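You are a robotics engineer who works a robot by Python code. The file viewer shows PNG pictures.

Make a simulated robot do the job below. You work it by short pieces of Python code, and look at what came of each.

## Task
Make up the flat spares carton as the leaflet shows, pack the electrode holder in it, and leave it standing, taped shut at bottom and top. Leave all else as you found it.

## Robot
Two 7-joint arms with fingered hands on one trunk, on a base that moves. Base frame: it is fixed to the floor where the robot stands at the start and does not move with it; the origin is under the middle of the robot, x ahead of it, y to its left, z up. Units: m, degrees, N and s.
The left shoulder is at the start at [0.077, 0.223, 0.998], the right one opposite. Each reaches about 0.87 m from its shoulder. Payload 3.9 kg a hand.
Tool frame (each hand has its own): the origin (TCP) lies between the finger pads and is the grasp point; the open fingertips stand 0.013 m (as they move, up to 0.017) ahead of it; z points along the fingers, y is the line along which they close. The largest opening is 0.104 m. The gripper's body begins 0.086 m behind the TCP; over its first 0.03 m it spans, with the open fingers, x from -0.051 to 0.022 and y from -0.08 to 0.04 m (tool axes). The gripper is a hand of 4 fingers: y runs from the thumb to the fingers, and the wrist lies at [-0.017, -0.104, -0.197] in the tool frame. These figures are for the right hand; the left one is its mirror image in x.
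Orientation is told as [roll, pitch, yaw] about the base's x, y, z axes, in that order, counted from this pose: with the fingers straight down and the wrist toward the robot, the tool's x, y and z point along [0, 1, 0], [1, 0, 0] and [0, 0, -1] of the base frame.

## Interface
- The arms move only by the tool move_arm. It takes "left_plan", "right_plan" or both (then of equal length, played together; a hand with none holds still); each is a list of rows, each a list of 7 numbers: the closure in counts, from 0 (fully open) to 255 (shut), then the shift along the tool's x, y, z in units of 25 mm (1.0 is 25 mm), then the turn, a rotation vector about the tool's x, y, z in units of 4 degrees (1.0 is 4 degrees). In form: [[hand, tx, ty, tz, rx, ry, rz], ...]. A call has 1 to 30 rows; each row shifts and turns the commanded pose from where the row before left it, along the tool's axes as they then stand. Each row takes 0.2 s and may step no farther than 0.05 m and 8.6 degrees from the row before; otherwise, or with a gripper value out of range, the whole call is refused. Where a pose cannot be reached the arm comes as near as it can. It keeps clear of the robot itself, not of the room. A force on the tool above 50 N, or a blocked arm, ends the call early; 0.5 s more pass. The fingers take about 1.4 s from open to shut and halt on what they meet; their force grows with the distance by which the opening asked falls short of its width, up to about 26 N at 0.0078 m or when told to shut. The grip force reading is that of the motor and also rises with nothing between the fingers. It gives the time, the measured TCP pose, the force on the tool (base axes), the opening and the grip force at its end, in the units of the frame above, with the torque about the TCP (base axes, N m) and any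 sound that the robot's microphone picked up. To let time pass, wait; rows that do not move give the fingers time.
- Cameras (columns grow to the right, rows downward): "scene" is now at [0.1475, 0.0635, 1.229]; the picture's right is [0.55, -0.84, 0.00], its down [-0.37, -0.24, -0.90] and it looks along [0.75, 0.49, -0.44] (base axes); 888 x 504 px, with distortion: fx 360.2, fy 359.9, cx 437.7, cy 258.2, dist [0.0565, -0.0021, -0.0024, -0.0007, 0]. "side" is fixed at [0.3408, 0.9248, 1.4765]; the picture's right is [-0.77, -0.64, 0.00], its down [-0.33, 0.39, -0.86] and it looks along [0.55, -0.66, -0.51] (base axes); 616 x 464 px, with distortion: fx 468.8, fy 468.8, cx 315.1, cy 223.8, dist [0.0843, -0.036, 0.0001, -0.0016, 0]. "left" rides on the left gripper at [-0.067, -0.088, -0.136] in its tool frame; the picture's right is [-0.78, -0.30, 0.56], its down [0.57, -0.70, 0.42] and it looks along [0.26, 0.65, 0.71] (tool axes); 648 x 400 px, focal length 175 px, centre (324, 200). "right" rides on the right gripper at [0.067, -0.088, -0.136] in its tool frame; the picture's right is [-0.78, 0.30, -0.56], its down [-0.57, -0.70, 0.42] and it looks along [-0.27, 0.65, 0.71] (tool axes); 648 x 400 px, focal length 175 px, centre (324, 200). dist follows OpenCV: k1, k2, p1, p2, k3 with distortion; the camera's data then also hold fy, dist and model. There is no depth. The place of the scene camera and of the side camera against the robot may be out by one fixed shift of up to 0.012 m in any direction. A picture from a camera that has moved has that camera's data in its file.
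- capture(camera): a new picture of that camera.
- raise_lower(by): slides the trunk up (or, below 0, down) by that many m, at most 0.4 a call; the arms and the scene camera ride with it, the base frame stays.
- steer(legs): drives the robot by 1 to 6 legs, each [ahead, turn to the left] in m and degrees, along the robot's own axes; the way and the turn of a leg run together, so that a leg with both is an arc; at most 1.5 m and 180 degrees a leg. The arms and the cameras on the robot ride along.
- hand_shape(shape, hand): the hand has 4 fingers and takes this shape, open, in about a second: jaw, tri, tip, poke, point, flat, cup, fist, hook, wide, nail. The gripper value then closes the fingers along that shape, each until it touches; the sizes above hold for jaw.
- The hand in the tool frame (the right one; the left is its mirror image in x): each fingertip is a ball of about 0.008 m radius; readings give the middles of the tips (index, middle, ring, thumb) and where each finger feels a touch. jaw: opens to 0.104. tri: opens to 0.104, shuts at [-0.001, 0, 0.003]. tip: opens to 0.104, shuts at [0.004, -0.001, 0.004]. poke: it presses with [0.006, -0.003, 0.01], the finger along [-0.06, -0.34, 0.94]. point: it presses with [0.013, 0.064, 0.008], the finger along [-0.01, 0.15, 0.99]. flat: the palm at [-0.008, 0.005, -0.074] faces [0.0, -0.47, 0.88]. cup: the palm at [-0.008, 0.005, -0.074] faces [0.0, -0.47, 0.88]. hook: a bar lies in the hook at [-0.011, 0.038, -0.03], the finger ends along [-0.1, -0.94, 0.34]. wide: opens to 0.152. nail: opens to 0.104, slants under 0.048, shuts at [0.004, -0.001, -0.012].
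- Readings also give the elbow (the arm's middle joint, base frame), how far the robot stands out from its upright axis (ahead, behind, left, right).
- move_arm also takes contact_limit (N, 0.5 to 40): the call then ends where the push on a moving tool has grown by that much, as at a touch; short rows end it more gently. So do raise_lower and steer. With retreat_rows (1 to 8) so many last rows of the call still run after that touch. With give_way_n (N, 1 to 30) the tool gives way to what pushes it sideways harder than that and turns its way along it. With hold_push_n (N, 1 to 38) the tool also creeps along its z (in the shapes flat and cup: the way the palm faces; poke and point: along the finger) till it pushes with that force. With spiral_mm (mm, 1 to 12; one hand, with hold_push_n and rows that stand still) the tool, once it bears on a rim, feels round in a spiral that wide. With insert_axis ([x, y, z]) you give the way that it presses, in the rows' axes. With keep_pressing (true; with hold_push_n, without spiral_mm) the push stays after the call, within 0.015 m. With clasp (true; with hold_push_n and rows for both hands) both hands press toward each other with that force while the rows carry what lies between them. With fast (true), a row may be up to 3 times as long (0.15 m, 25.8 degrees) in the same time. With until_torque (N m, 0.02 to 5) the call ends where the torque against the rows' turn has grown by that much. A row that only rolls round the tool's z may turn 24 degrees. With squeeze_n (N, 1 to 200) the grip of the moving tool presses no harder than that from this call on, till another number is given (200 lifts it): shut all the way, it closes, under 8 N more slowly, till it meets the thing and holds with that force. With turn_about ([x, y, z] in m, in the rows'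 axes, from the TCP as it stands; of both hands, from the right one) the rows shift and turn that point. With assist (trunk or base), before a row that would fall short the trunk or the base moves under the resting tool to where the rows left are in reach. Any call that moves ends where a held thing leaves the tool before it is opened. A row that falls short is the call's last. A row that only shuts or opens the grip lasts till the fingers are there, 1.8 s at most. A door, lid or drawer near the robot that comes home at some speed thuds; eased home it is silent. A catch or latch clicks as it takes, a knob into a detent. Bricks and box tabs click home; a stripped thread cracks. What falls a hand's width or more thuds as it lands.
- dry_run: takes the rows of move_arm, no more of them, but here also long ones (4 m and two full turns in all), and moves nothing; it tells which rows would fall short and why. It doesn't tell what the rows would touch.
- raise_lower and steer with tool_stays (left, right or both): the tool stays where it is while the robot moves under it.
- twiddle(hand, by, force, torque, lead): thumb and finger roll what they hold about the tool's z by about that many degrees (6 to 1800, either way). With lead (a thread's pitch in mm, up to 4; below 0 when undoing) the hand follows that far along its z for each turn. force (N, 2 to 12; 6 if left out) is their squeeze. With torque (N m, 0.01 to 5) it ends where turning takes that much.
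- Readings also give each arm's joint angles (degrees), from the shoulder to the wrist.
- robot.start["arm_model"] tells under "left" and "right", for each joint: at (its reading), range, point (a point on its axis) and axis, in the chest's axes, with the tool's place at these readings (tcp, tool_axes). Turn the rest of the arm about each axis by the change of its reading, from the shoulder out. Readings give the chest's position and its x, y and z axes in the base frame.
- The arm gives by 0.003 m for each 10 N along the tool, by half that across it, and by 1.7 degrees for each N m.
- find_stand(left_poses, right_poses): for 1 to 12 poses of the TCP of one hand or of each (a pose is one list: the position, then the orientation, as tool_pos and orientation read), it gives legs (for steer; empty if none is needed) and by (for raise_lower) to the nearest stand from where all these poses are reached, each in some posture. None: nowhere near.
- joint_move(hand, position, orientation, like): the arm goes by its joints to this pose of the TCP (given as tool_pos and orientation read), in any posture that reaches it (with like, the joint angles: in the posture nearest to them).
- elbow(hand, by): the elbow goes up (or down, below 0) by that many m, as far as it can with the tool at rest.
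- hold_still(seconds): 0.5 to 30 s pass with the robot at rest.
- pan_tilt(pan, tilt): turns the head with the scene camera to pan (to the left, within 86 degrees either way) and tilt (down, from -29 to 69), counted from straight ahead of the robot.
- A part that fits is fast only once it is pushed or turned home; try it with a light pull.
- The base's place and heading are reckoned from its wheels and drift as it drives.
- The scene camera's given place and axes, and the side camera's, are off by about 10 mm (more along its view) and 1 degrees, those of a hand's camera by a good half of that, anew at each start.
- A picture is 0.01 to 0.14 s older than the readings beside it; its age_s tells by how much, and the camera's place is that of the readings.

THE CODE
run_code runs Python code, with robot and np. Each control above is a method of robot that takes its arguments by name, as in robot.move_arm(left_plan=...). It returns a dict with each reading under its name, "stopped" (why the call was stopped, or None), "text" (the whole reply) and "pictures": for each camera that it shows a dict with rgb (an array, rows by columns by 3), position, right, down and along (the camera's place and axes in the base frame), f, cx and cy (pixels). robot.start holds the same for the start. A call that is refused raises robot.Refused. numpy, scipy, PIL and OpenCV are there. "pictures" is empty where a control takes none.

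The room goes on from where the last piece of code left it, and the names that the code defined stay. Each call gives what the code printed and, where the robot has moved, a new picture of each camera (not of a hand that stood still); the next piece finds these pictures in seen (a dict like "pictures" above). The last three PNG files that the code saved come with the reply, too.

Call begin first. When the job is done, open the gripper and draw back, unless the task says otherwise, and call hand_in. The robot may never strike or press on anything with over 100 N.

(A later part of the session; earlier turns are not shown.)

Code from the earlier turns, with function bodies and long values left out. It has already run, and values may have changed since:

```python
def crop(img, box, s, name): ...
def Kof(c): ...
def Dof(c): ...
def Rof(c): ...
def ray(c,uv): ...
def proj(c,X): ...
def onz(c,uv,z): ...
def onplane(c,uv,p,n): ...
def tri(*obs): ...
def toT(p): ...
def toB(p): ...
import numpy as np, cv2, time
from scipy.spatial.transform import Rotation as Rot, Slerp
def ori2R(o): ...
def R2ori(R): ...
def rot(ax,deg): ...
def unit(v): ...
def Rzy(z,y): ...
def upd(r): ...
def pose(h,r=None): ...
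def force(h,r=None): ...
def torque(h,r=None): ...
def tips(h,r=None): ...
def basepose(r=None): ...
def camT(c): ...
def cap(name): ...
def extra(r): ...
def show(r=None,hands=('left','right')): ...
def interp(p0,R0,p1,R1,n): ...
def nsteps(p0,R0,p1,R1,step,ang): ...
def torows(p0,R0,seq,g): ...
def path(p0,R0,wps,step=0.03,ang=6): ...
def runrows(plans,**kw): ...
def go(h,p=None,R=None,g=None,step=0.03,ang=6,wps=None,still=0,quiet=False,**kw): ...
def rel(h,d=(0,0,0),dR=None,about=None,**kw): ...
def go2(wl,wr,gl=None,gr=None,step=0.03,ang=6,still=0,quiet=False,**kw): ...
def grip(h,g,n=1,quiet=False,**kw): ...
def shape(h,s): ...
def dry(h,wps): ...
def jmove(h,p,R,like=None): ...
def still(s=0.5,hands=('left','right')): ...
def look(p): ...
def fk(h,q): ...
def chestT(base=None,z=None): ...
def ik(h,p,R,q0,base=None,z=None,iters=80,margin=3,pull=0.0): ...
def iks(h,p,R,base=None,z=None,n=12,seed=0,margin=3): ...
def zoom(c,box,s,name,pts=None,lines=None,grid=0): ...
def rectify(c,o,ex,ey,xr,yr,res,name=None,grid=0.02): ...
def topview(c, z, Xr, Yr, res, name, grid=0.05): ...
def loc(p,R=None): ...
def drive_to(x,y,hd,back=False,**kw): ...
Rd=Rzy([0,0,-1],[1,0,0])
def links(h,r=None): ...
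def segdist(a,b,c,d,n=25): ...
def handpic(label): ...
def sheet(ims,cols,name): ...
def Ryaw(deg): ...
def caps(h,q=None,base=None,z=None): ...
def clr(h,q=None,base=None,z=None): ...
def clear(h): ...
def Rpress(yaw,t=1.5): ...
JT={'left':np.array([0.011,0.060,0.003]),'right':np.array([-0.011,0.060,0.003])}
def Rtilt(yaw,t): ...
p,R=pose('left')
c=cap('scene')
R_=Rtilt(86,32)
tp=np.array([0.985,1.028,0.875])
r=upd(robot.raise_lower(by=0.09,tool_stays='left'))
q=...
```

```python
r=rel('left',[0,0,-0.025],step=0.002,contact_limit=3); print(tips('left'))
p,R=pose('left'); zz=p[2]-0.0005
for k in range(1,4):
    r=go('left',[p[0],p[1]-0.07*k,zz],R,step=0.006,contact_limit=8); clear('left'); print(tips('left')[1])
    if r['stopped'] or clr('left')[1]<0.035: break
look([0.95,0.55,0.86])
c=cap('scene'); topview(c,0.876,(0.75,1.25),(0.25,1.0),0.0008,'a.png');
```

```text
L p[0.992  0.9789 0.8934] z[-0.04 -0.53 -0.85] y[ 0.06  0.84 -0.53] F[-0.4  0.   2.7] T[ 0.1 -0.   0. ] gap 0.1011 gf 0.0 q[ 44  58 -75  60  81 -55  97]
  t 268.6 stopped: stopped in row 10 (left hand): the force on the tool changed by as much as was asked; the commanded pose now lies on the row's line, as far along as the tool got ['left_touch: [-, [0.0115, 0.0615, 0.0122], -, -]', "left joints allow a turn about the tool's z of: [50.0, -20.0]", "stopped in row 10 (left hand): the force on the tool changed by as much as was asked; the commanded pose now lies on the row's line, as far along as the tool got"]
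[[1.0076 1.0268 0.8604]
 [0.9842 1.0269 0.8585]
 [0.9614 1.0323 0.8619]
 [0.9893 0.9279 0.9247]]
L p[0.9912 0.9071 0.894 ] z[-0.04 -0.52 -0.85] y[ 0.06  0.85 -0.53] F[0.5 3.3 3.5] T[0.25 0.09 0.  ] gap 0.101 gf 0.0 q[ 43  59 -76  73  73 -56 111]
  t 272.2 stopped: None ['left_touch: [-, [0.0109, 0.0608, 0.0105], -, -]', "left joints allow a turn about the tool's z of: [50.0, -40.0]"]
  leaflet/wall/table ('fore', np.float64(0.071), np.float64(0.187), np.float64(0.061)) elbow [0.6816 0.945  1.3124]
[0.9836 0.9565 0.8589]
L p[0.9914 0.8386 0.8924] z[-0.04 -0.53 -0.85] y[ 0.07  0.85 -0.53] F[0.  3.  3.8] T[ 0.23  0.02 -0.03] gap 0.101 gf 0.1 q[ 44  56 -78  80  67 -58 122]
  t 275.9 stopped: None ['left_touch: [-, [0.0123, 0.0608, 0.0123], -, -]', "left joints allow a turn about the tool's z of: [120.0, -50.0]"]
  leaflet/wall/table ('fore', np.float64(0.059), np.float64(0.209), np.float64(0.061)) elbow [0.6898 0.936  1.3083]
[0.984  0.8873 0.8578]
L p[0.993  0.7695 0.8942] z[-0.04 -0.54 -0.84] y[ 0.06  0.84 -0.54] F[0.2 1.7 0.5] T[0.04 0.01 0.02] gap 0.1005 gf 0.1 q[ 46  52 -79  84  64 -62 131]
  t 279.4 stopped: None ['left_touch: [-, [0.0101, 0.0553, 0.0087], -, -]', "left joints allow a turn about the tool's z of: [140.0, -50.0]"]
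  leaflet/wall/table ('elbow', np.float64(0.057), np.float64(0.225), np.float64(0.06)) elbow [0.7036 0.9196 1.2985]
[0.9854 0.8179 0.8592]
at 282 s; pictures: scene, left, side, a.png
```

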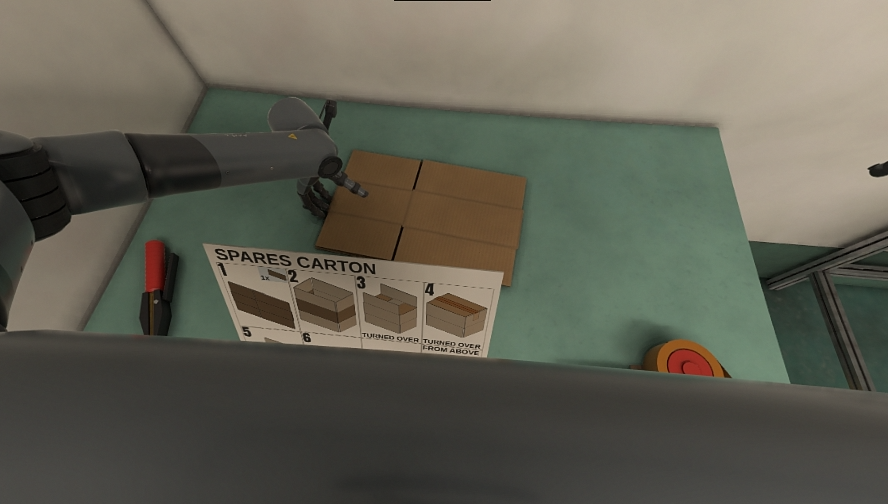

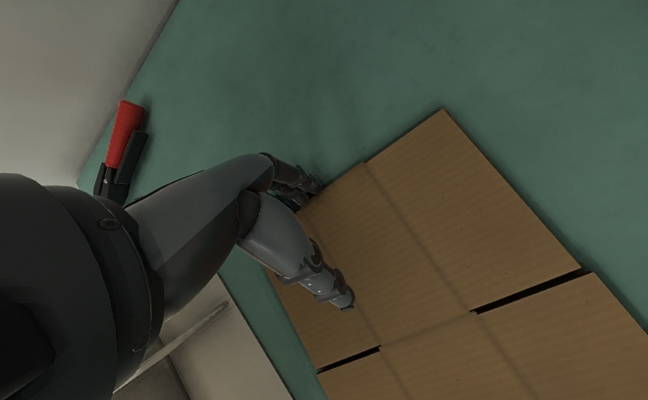

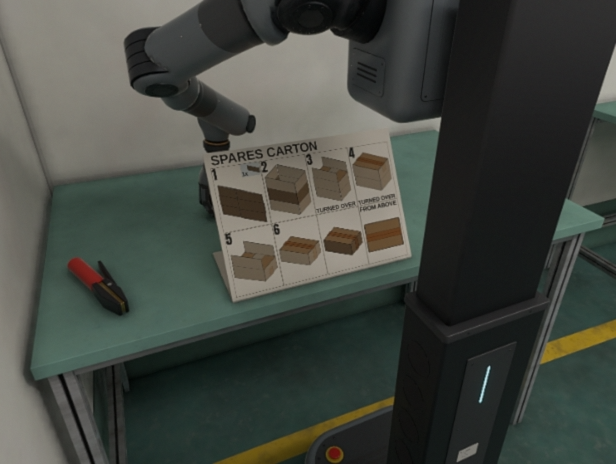

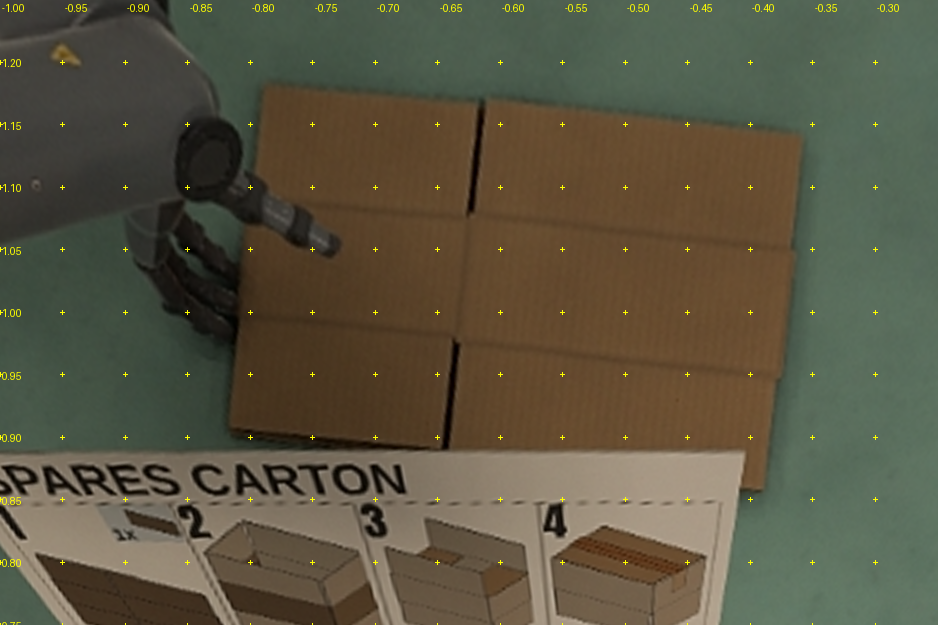

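```python
p,R=pose('left'); zz=p[2]+0.0003
for k in range(1,5):
    r=go('left',[p[0]+0.003*k,p[1]-0.07*k,zz],R,step=0.006,contact_limit=8); clear('left'); print(tips('left')[1])
    if r['stopped'] or clr('left')[1]<0.035 or 'reach' in r['text']: break
look([0.98,0.35,0.86])
c=cap('scene'); topview(c,0.876,(0.75,1.25),(0.0,0.75),0.0008,'a.png');
```

```text
L p[0.9965 0.701  0.8934] z[-0.04 -0.53 -0.85] y[ 0.06  0.84 -0.53] F[0.1 1.7 0.9] T[ 0.08 -0.    0.01] gap 0.1009 gf 0.0 q[ 48  45 -80  83  61 -65 138]
  t 287.3 stopped: None ['left_touch: [-, [0.0108, 0.0556, 0.0084], -, -]', "left joints allow a turn about the tool's z of: [150.0, -60.0]"]
  leaflet/wall/table ('elbow', np.float64(0.054), np.float64(0.223), np.float64(0.061)) elbow [0.7228 0.8908 1.2864]
[0.9899 0.7497 0.858 ]
L p[0.9995 0.6278 0.8963] z[-0.04 -0.54 -0.84] y[ 0.06  0.84 -0.54] F[-0.5  1.2  0.7] T[ 0.04 -0.01  0.  ] gap 0.1012 gf 0.0 q[ 50  37 -81  81  60 -68 144]
  t 291.2 stopped: None ['left_touch: [-, [0.0109, 0.0568, 0.0103], -, -]', "left joints allow a turn about the tool's z of: [160.0, -50.0]"]
  leaflet/wall/table ('elbow', np.float64(0.054), np.float64(0.219), np.float64(0.062)) elbow [0.7422 0.8527 1.2746]
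[0.9928 0.6763 0.8606]
L p[1.0022 0.5592 0.8956] z[-0.04 -0.54 -0.84] y[ 0.06  0.84 -0.54] F[1.4 3.  2.3] T[ 0.2  -0.04  0.02] gap 0.0992 gf 0.1 q[ 52  27 -81  75  58 -70 147]
  t 294.9 stopped: None ['left_touch: [[-0.0117, 0.0542, 0.0098], -, -, -]', "left joints allow a turn about the tool's z of: [160.0, -50.0]"]
  leaflet/wall/table ('elbow', np.float64(0.052), np.float64(0.217), np.float64(0.062)) elbow [0.7558 0.8048 1.2619]
[0.9953 0.6078 0.8617]
L p[1.002  0.5358 0.8962] z[-0.04 -0.53 -0.84] y[ 0.07  0.84 -0.54] F[0.9 0.2 5.1] T[ 0.15 -0.09 -0.04] gap 0.1015 gf 0.0 q[ 54  23 -82  72  59 -70 149]
  t 297.2 stopped: stopped in row 6 (left hand): the force on the tool changed by as much as was asked; the commanded pose now lies on the row's line, as far along as the tool got ['left_touch: [[-0.011, 0.0548, 0.0112], -, -, -]', "left joints allow a turn about the tool's z of: [160.0, -40.0]", "stopped in row 6 (left hand): the force on the tool changed by as much as was asked; the commanded pose now lies on the row's line, as far along as the tool got"]
  leaflet/wall/table ('elbow', np.float64(0.056), np.float64(0.216), np.float64(0.063)) elbow [0.7628 0.7856 1.2618]
[0.9953 0.5841 0.8608]
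at 300 s; pictures: scene, left, side, a.png
```

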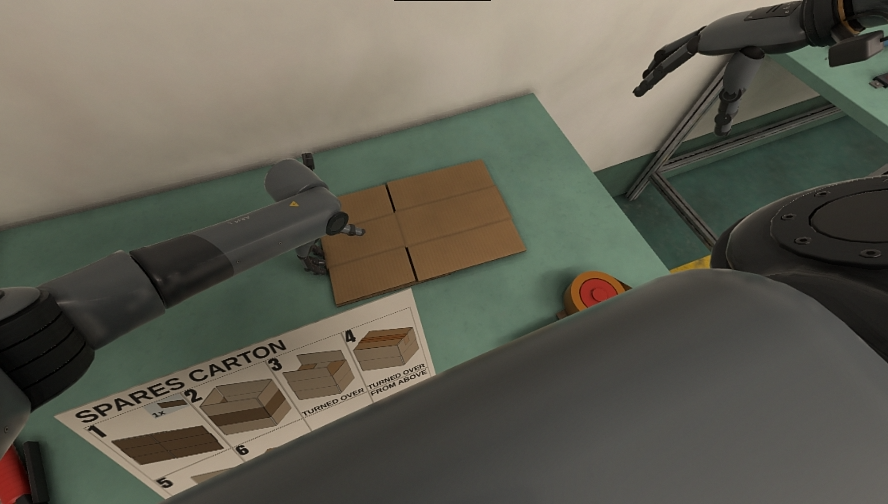

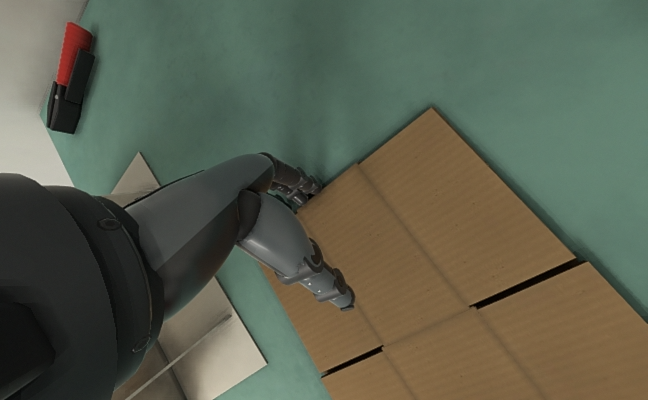

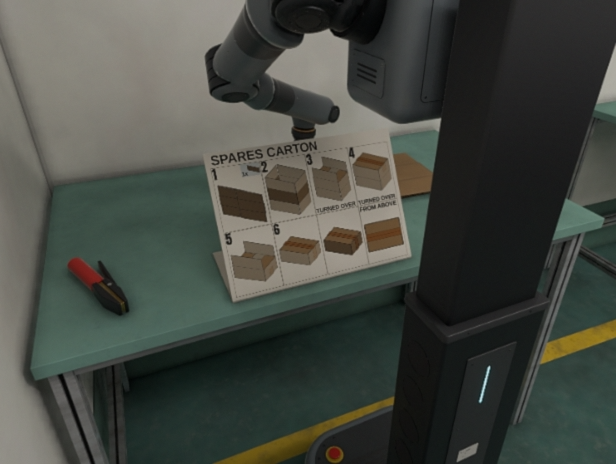

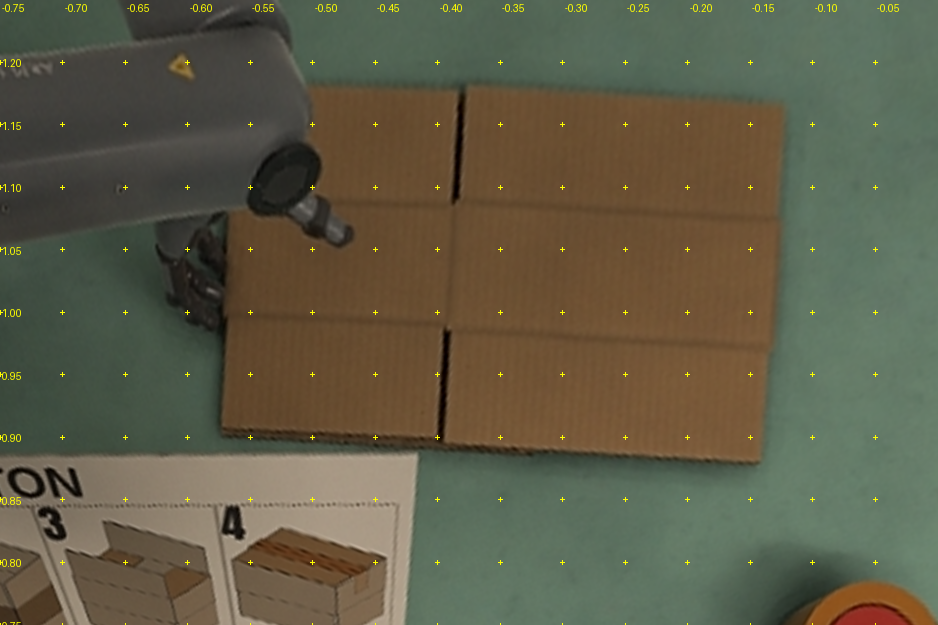

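```python
rel('left',[0,0.01,0.06],quiet=True)
go('left',wps=[(np.array([0.98,0.65,1.12]),Rtilt(60,20)),(np.array([0.92,0.8,1.25]),Rd)]); clear('left')
R_=Rtilt(90,28); tp=np.array([0.965,0.59,0.885])
w=[(np.array([0.95,0.3,1.1]),Rtilt(60,15)),(tp+[0,-0.05,0.06]-R_@JT['right'],R_),(tp-R_@JT['right'],R_)]
t=dry('right',w+[(tp+[0,0,-0.025]-R_@JT['right'],R_),(tp+[-0.02,-0.24,-0.025]-R_@JT['right'],R_)]); print(t)
```

```text
L p[0.9213 0.7994 1.2509] z[ 0. -0. -1.] y[ 1. -0.  0.] F[-0.8  0.  -0.2] T[ 0.03 -0.01  0.02] gap 0.1015 gf 0.1 q[ 34 114 -39 144  66 -47  64]
  t 307.4 stopped: None ["left joints allow a turn about the tool's z of: [220.0, -110.0]"]
  leaflet/wall/table ('palm', np.float64(0.235), np.float64(0.151), np.float64(0.448)) elbow [0.52   0.9941 1.5302]
every row is in reach
right fingertips at the last pose, as now bent (base frame): [[0.977, -0.124, 0.859], [0.997, -0.134, 0.858], [1.019, -0.144, 0.861], [0.938, -0.221, 0.917]]
at 308 s; pictures: scene, left, side
```

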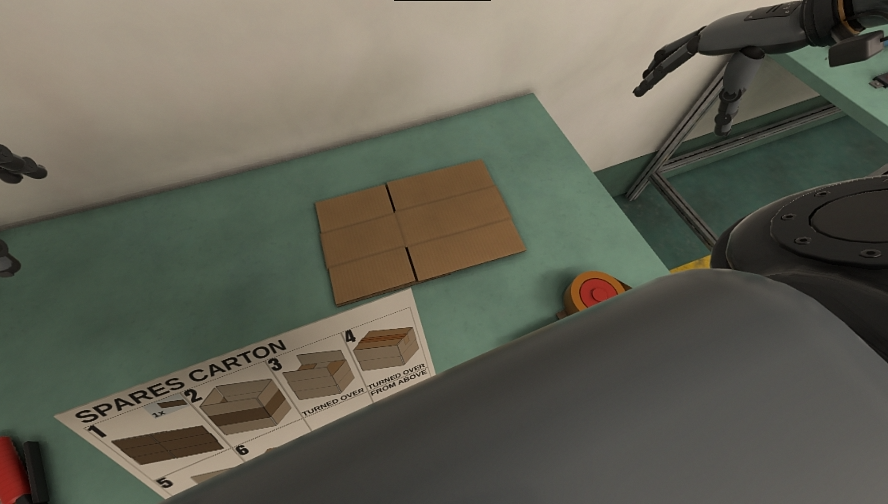

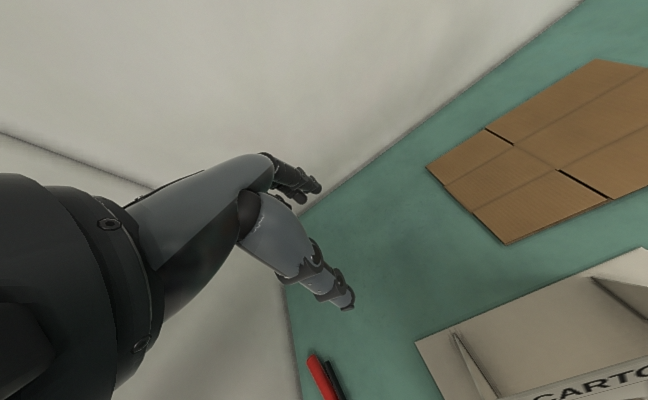

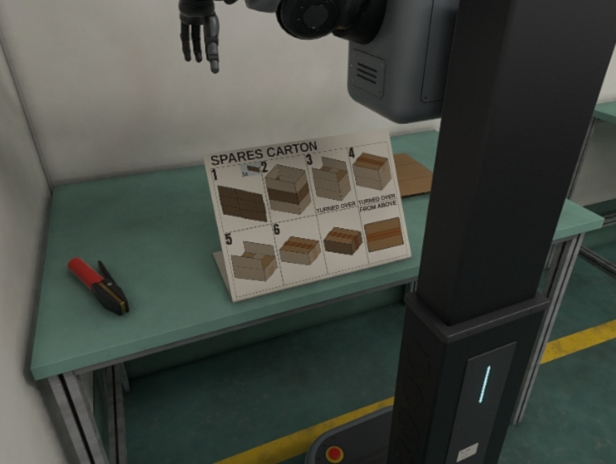

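```python
CAL=[]
def calshot(name):
    r=upd(robot.hold_still(seconds=0.5)); c=cap(name); c['name']=name; CAL.append(c); return c
for tgt in ([0.98,0.35,0.86],[0.9,0.75,0.9],[1.0,-0.05,0.86],[1.3,0.35,1.05],[1.3,0.7,1.0],[1.3,0.0,1.0]):
    look(tgt); calshot('scene')
look([0.98,0.35,0.86])
for p_,R__ in [([0.95,0.1,1.15],Ryaw(0)),([1.0,0.15,1.02],Ryaw(20)),([1.02,0.25,1.1],Ryaw(70)),([1.05,0.12,1.08],Ryaw(-30)),([1.0,0.2,1.05],Rtilt(40,25)),([0.98,0.25,1.15],Rtilt(90,25))]:
    t=dry('right',[(p_,R__)])
    if 'every row' in t: go('right',p_,R__,quiet=True); calshot('right'); clear('right')
    else: print('skip',p_)
go('right',[0.85,0.0,1.2],Ryaw(20),quiet=True)
for p_,R__ in [([0.98,0.65,1.22],Rd),([1.02,0.58,1.1],Ryaw(-20)),([1.03,0.52,1.15],Ryaw(-60)),([1.0,0.55,1.15],Rtilt(30,15)),([1.0,0.52,1.15],Rtilt(-30,25)),([1.0,0.5,1.18],Rtilt(60,30))]:
    t=dry('left',[(p_,R__)])
    if 'every row' in t: go('left',p_,R__,quiet=True); calshot('left'); clear('left')
    else: print('skip',p_)
go('left',[0.95,0.8,1.25],Rd,quiet=True)
ims=[topview(c,0.864,(0.83,1.23),(0.05,0.65),0.0016,None,grid=0.1) for c in CAL]
sheet(ims,4,'a.png'); print([c['name'] for c in CAL])
```

```text
leaflet/wall/table ('cam', np.float64(0.302), np.float64(0.291), np.float64(0.347)) elbow [0.5533 0.0131 1.5284]
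  leaflet/wall/table ('cam', np.float64(0.259), np.float64(0.237), np.float64(0.215)) elbow [0.6344 0.0055 1.4109]
  leaflet/wall/table ('cam', np.float64(0.29), np.float64(0.229), np.float64(0.298)) elbow [0.6956 0.0321 1.4317]
  leaflet/wall/table ('fore', np.float64(0.269), np.float64(0.198), np.float64(0.274)) elbow [0.6653 0.0173 1.4125]
  leaflet/wall/table ('cam', np.float64(0.254), np.float64(0.217), np.float64(0.226)) elbow [0.709  0.0409 1.4134]
  leaflet/wall/table ('palm', np.float64(0.243), np.float64(0.266), np.float64(0.326)) elbow [0.7135 0.0434 1.4448]
  leaflet/wall/table ('elbow', np.float64(0.183), np.float64(0.185), np.float64(0.417)) elbow [0.6845 0.9605 1.3596]
  leaflet/wall/table ('elbow', np.float64(0.105), np.float64(0.219), np.float64(0.296)) elbow [0.7169 0.9109 1.3035]
  leaflet/wall/table ('upper', np.float64(0.172), np.float64(0.22), np.float64(0.345)) elbow [0.7579 0.8899 1.3559]
  leaflet/wall/table ('upper', np.float64(0.144), np.float64(0.234), np.float64(0.335)) elbow [0.7756 0.8432 1.3284]
  leaflet/wall/table ('upper', np.float64(0.169), np.float64(0.211), np.float64(0.325)) elbow [0.7914 0.8274 1.3511]
  leaflet/wall/table ('upper', np.float64(0.182), np.float64(0.231), np.float64(0.349)) elbow [0.8001 0.8118 1.3622]
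['scene', 'scene', 'scene', 'scene', 'scene', 'scene', 'right', 'right', 'right', 'right', 'right', 'right', 'left', 'left', 'left', 'left', 'left', 'left']
at 398 s; pictures: scene, right, left, side, a.png
```

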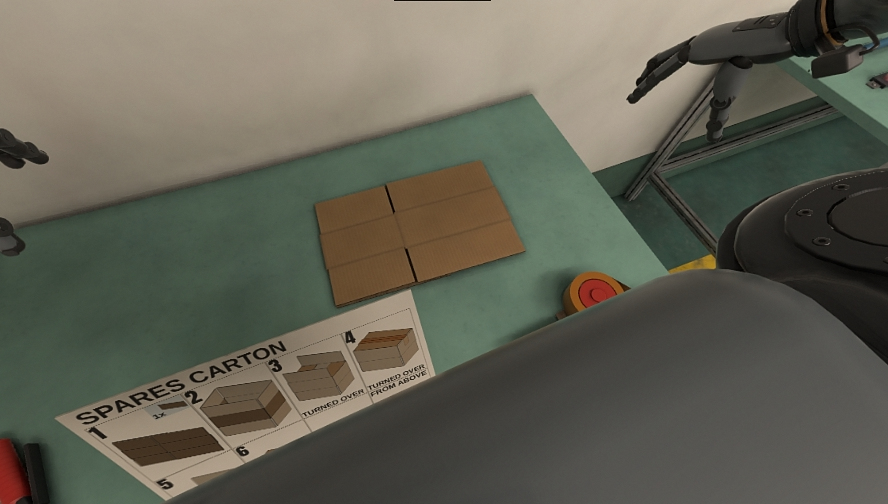

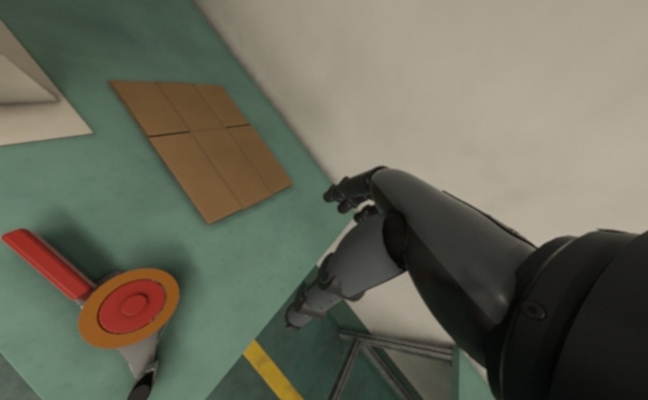

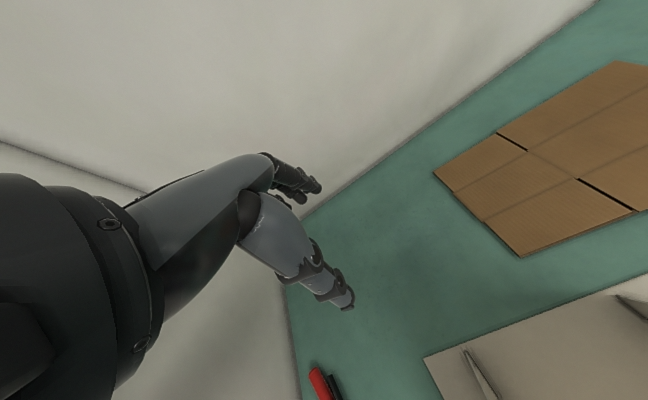

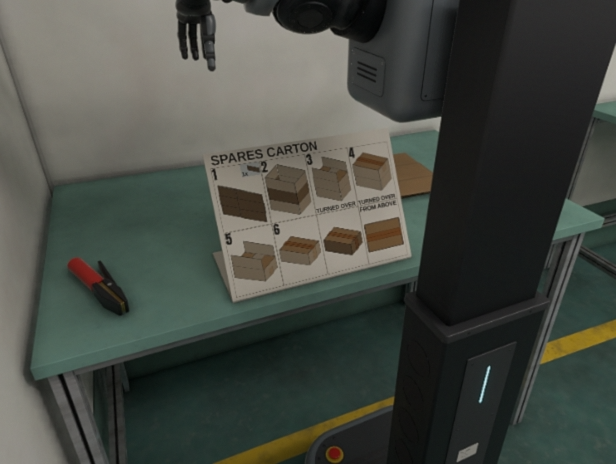

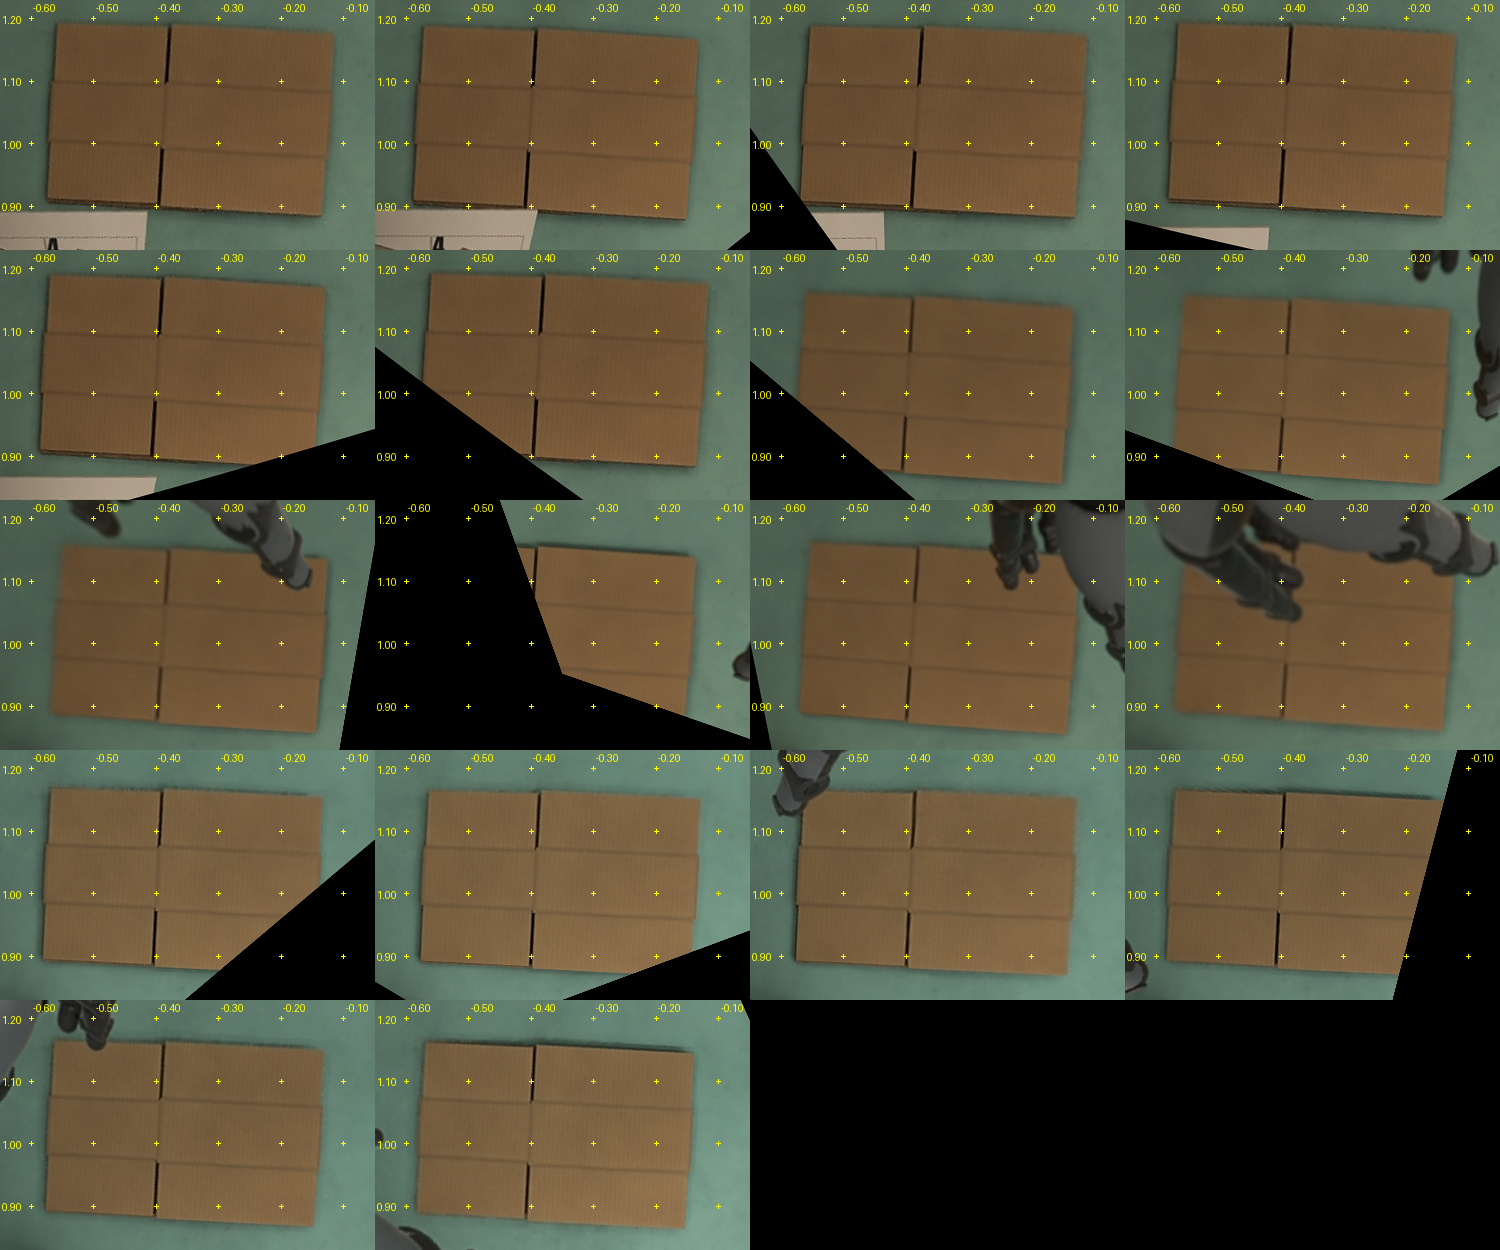

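```python
from scipy.optimize import least_squares
def patch(c,P_,half,res=0.0005):
    im=rectify(c,P_,[0,-1,0],[1,0,0],(-half,half+1e-9),(-half-1e-9,half),res,None,grid=0); return np.asarray(im).astype('f4')
def feat(a):
    a=cv2.GaussianBlur(a,(0,0),3); return (a[...,0]-0.7*a[...,1]).astype('f4')
ref=CAL[14]
F0=np.array([[1.162,0.563,0.859],[1.153,0.129,0.865],[0.872,0.143,0.865],[0.893,0.575,0.859],[1.074,0.392,0.865],[0.972,0.396,0.865],[1.16,0.387,0.865],[0.886,0.40,0.865]])
obs=[]
for j,P_ in enumerate(F0):
    T_=feat(patch(ref,P_,0.018))
    for i,c in enumerate(CAL):
        if j==0 and i==14: pass
        off=np.array([0.018,0.0,0]) if c['name']=='scene' else np.zeros(3)
        A_=patch(c,P_+off,0.038); M=cv2.matchTemplate(feat(A_),T_,cv2.TM_CCOEFF_NORMED); _,mx,_,lc=cv2.minMaxLoc(M)
        sub=A_[lc[1]:lc[1]+T_.shape[0],lc[0]:lc[0]+T_.shape[1]]
        if mx<0.85 or (sub.sum(2)<5).mean()>0.01 or min(lc)==0 or max(lc)>=M.shape[0]-1: continue
        dx=(lc[0]-(M.shape[1]-1)/2)*0.0005; dy=(lc[1]-(M.shape[0]-1)/2)*0.0005
        obs.append((i,j,proj(c,P_+off+np.array([-dy,-dx,0]))[0],mx))
print(len(obs),[sum(1 for o in obs if o[0]==i) for i in range(len(CAL))])
names=['scene','left','right']
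def corr(c,x,name):
    k=names.index(name); v=x[6*k:6*k+6]; R=Rof(c); c=dict(c)
    c['position']=c['position']+R.T@v[:3]+(x[18:21] if name=='scene' else 0)
    R2=Rot.from_rotvec(v[3:]).as_matrix().T@R; c['right'],c['down'],c['along']=R2; return c
def res(x):
    Pn=x[21:].reshape(-1,3); cs=[corr(c,x,c['name']) for c in CAL]; out=[]
    for i,j,uv,mx in obs: out+=list((proj(cs[i],Pn[j])[0]-uv)/0.5)
    sig=np.r_[[0.01]*3,[0.017]*3,[0.005]*3,[0.01]*3,[0.005]*3,[0.01]*3,[0.006]*3]
    out+=list(x[:21]/sig)+list((Pn[:,2]-F0[:,2])/0.002)
    return np.array(out)
sol=least_squares(res,np.r_[np.zeros(21),F0.ravel()],loss='soft_l1',x_scale=0.01)
XC=sol.x[:21]; print(XC[:18].reshape(3,6),XC[18:]); print(sol.x[21:].reshape(-1,3))
rr=res(sol.x)[:2*len(obs)].reshape(-1,2)*0.5
for n in names: print(n,np.sqrt((rr[[CAL[o[0]]['name']==n for o in obs]]**2).sum(1).mean()))
ims=[topview(corr(c,XC,c['name']),0.864,(0.83,1.23),(0.05,0.65),0.0016,None,grid=0.1) for c in CAL]
sheet(ims,4,'a.png')
```

```text
116 [7, 6, 6, 7, 6, 4, 7, 7, 8, 2, 7, 5, 7, 7, 8, 6, 8, 8]
[[-0.0029  0.0066  0.0021 -0.0146 -0.0001 -0.0092]
 [-0.0022  0.0028 -0.0011 -0.0005  0.013   0.0015]
 [ 0.0039 -0.0086  0.0013  0.0007 -0.0014 -0.0201]] [-0.0055 -0.0013 -0.0015]
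[[1.1695 0.5707 0.8606]
 [1.1432 0.1353 0.8676]
 [0.865  0.1471 0.8653]
 [0.8889 0.5784 0.8586]
 [1.0688 0.3949 0.865 ]
 [0.967  0.3994 0.8653]
 [1.1534 0.3898 0.8656]
 [0.8801 0.4034 0.8639]]
scene 0.3953703913354592
left 0.9926700906668686
right 0.5968631186079311
at 398 s; pictures: a.png
```

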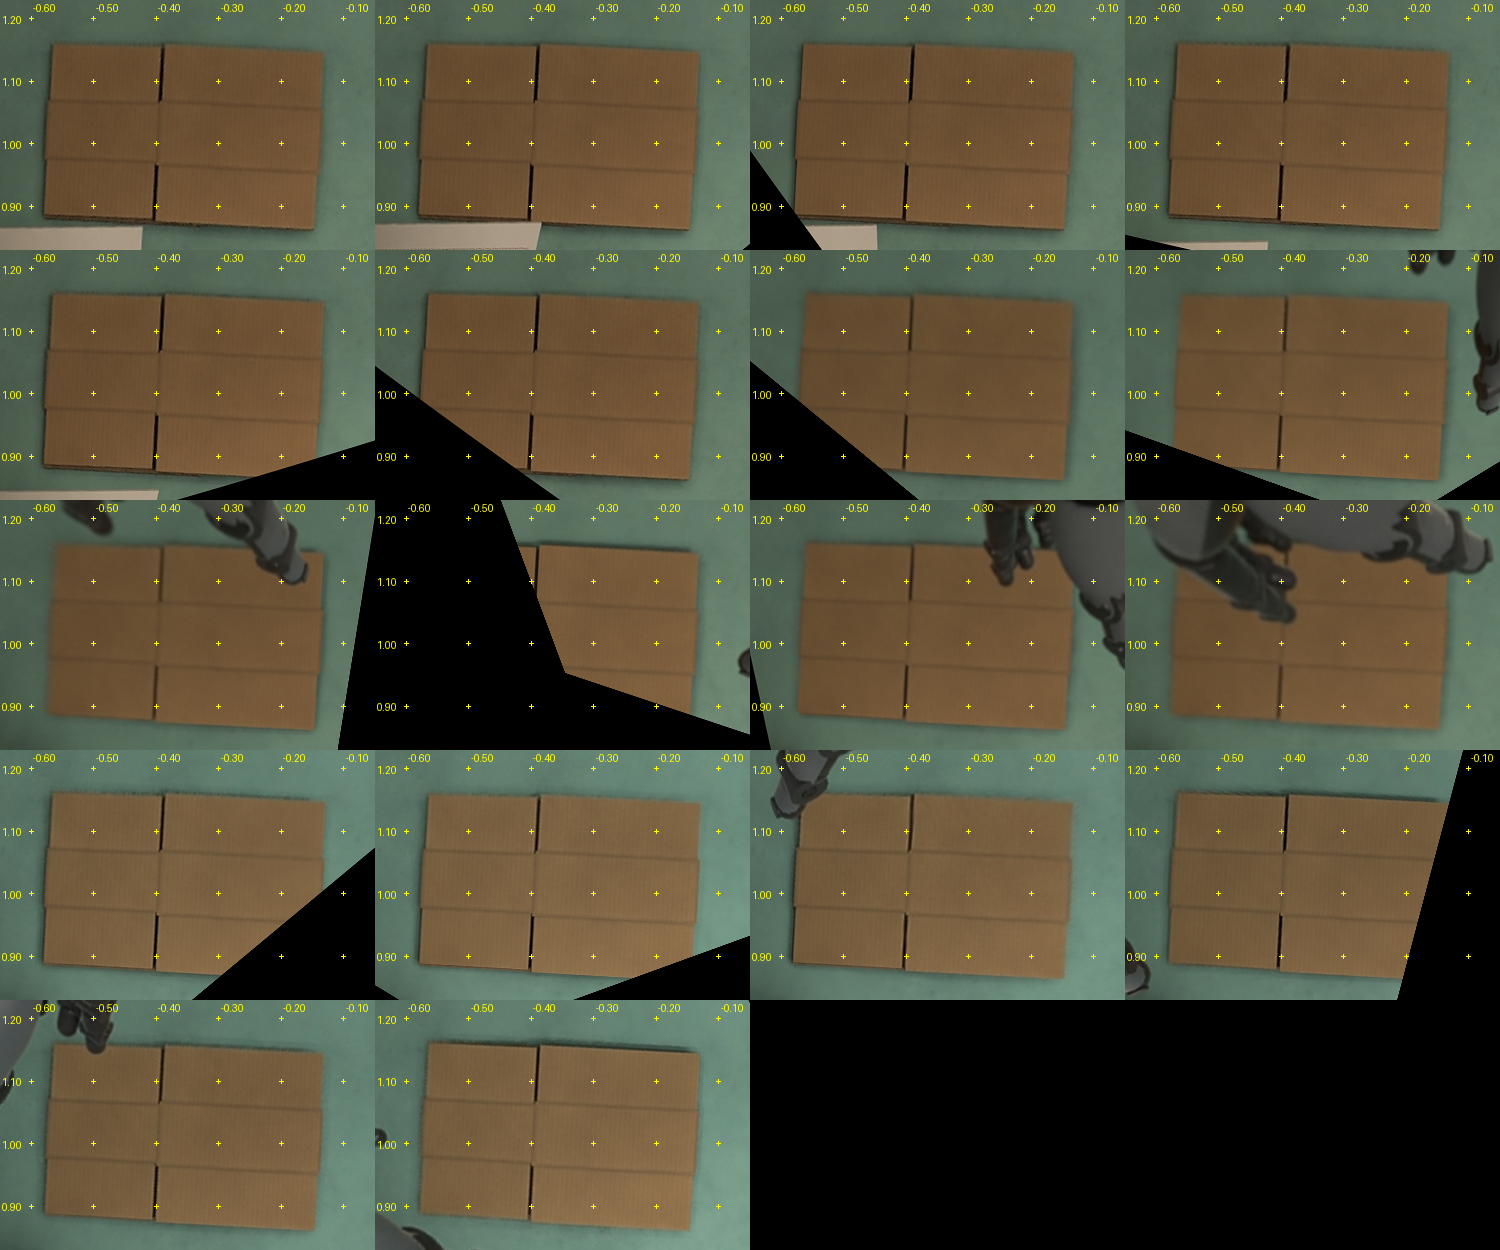

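```python
def fixcam(c,name):
    if name not in names: return c
    x=XC.copy(); x[18:21]=rot('z',basepose()[2]-2.8)@XC[18:21]; return corr(c,x,name)
def cap(name): return fixcam(camT(robot.capture(camera=name)['pictures'][name]),name)
def sn(name): return fixcam(camT(seen[name]),name)
R_=Rtilt(92,28); tp=np.array([0.955,0.595,0.885])
w=[(np.array([0.95,0.3,1.1]),Rtilt(60,15)),(tp+[0,-0.05,0.06]-R_@JT['right'],R_),(tp-R_@JT['right'],R_)]
for a in w: go('right',*a,quiet=True); clear('right')
r=rel('right',[0,0,-0.04],step=0.002,contact_limit=3); print(tips('right')); clear('right')
p,R=pose('right'); zz=p[2]+0.0003
if tips('right')[:,2].min()<0.863:
  for k in range(1,3):
    r=go('right',[p[0]-0.003*k,p[1]-0.07*k,zz],R,step=0.006,contact_limit=8); print(tips('right')[1])
    if r['stopped']: break
c=cap('scene'); topview(c,0.864,(0.7,1.3),(-0.1,0.65),0.0008,'a.png');
```

```text
leaflet/wall/table ('cam', np.float64(0.195), np.float64(0.285), np.float64(0.286)) elbow [0.6847 0.0265 1.412 ]
  leaflet/wall/table ('cam', np.float64(0.099), np.float64(0.304), np.float64(0.151)) elbow [0.8041 0.1981 1.3118]
  leaflet/wall/table ('fore', np.float64(0.088), np.float64(0.303), np.float64(0.087)) elbow [0.7997 0.2649 1.2768]
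R p[0.947  0.5429 0.8905] z[ 0.02 -0.47 -0.88] y[-0.04  0.88 -0.47] F[0.4 0.3 0.3] T[-0.01  0.03  0.  ] gap 0.0966 gf 0.1 q[ 56  18 -86  72  66 -58 -21]
  t 410.8 stopped: stopped in row 15 (right hand): the force on the tool changed by as much as was asked; the commanded pose now lies on the row's line, as far along as the tool got ['right_touch: [-, [-0.0126, 0.0634, 0.0128], -, -]', "right joints allow a turn about the tool's z of: [120.0, -30.0]", "stopped in row 15 (right hand): the force on the tool changed by as much as was asked; the commanded pose now lies on the row's line, as far along as the tool got"]
[[0.9326 0.5933 0.8602]
 [0.9561 0.5955 0.8597]
 [0.9798 0.5972 0.862 ]
 [0.9492 0.4897 0.9179]]
  leaflet/wall/table ('fore', np.float64(0.077), np.float64(0.301), np.float64(0.063)) elbow [0.7932 0.2759 1.2653]
R p[0.9426 0.4705 0.8899] z[ 0.02 -0.47 -0.88] y[-0.03  0.88 -0.47] F[0.6 1.1 0.8] T[ 0.08  0.01 -0.01] gap 0.0969 gf 0.1 q[ 53  30 -86  83  65 -57 -22]
  t 414.5 stopped: None ['right_touch: [[0.0105, 0.0499, 0.0123], -, -, -]', "right joints allow a turn about the tool's z of: [140.0, -50.0]"]
[0.9512 0.5227 0.8579]
R p[0.9415 0.4037 0.8929] z[ 0.02 -0.46 -0.89] y[-0.04  0.89 -0.46] F[-0.6  2.   1.8] T[0.17 0.01 0.03] gap 0.0991 gf 0.1 q[ 51  41 -86  90  66 -55 -26]
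  t 418.3 stopped: None ['right_touch: [-, [-0.0118, 0.0588, 0.0092], [-0.0346, 0.0625, 0.0068], -]', "right joints allow a turn about the tool's z of: [170.0, -70.0]"]
[0.9503 0.4558 0.8609]
at 418 s; pictures: scene, right, side, a.png
```

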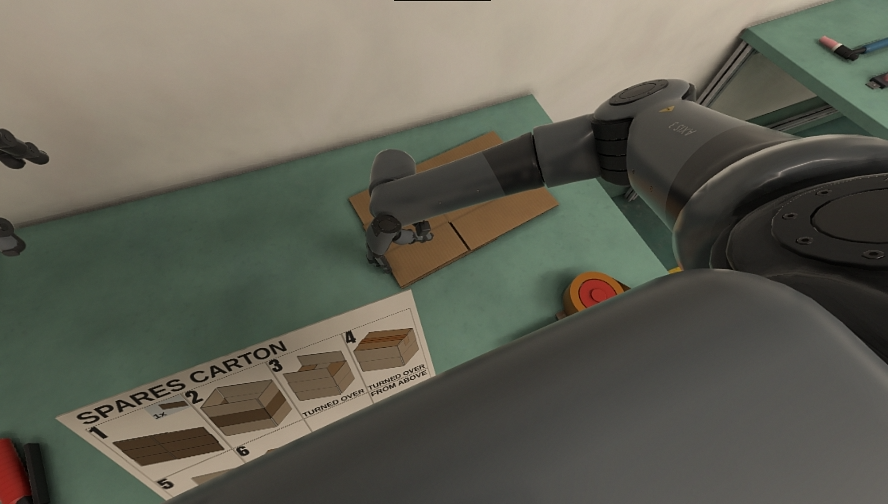

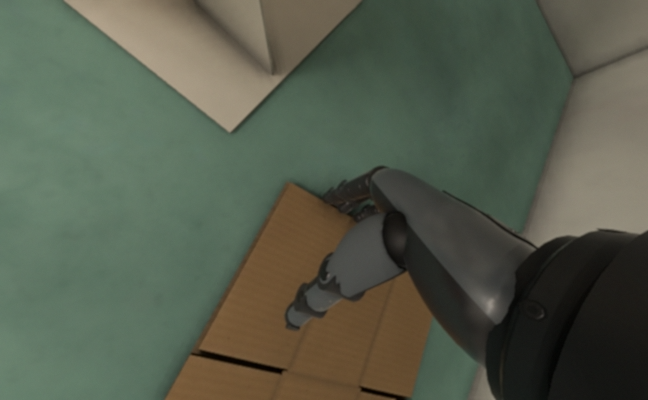

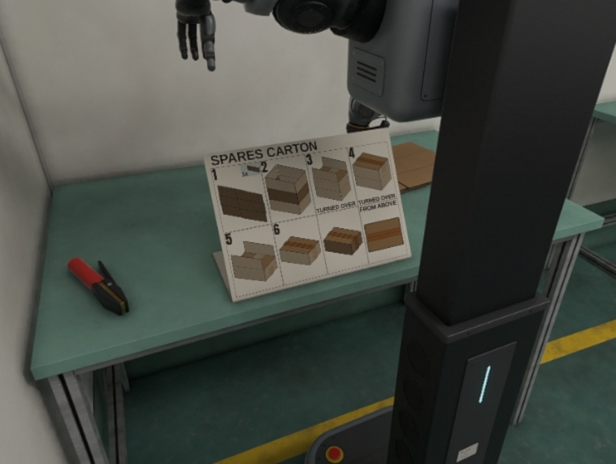

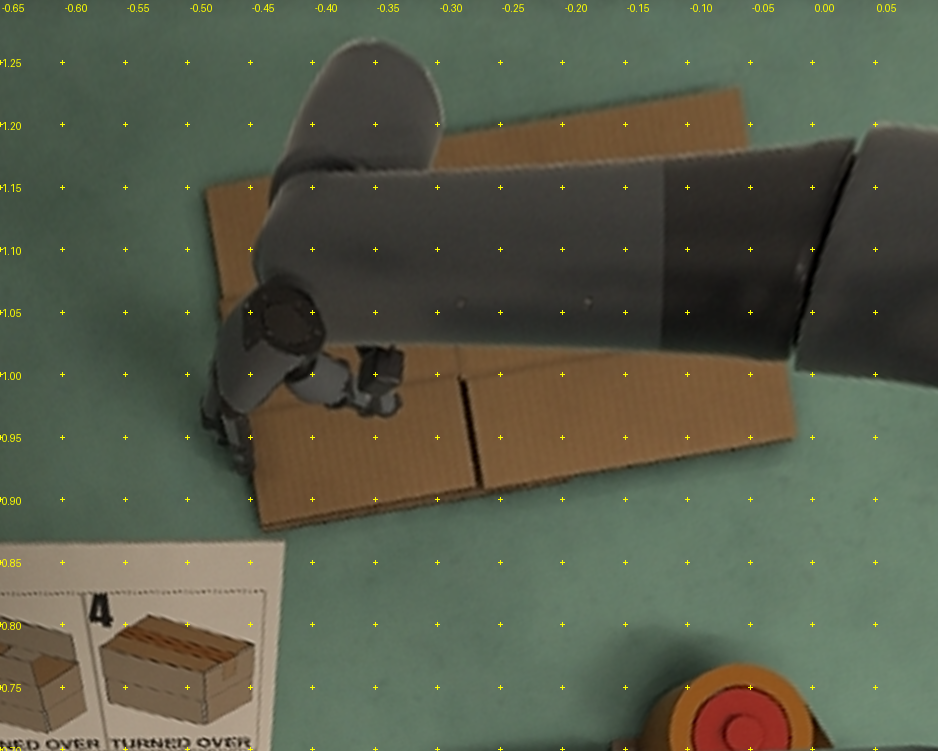

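```python
p,R=pose('right')
r=go('right',[p[0]-0.02,p[1]-0.10,p[2]-0.001],rot('z',6)@R,step=0.006,contact_limit=8); print(tips('right')[1])
rel('right',[0,0.008,0.04],quiet=True)
go('right',[0.75,0.1,1.05],Ryaw(40)); clear('right')
c=cap('scene'); topview(c,0.864,(0.55,1.35),(-0.2,0.65),0.0008,'a.png');
```

```text
R p[0.9207 0.3046 0.8918] z[ 0.07 -0.47 -0.88] y[-0.12  0.87 -0.47] F[-0.6  0.   0.6] T[ 0.06 -0.01  0.05] gap 0.0972 gf 0.1 q[ 47  56 -86 100  67 -51 -37]
  t 423.0 stopped: None ['right_touch: [-, -, [-0.0386, 0.0632, 0.0067], -]', "right joints allow a turn about the tool's z of: [230.0, -160.0]"]
[0.9242 0.357  0.8601]
R p[0.7517 0.1018 1.0527] z[-0.  0. -1.] y[0.76 0.64 0.  ] F[-0.7 -0.   0.1] T[-0.    0.02  0.  ] gap 0.0972 gf 0.2 q[  61  130 -110  133  144  -16  -78]
  t 427.4 stopped: None ["right joints allow a turn about the tool's z of: [40.0, -190.0]"]
  leaflet/wall/table ('palm', np.float64(0.281), np.float64(0.488), np.float64(0.249)) elbow [0.4854 0.0244 1.5378]
at 428 s; pictures: scene, right, side, a.png
```

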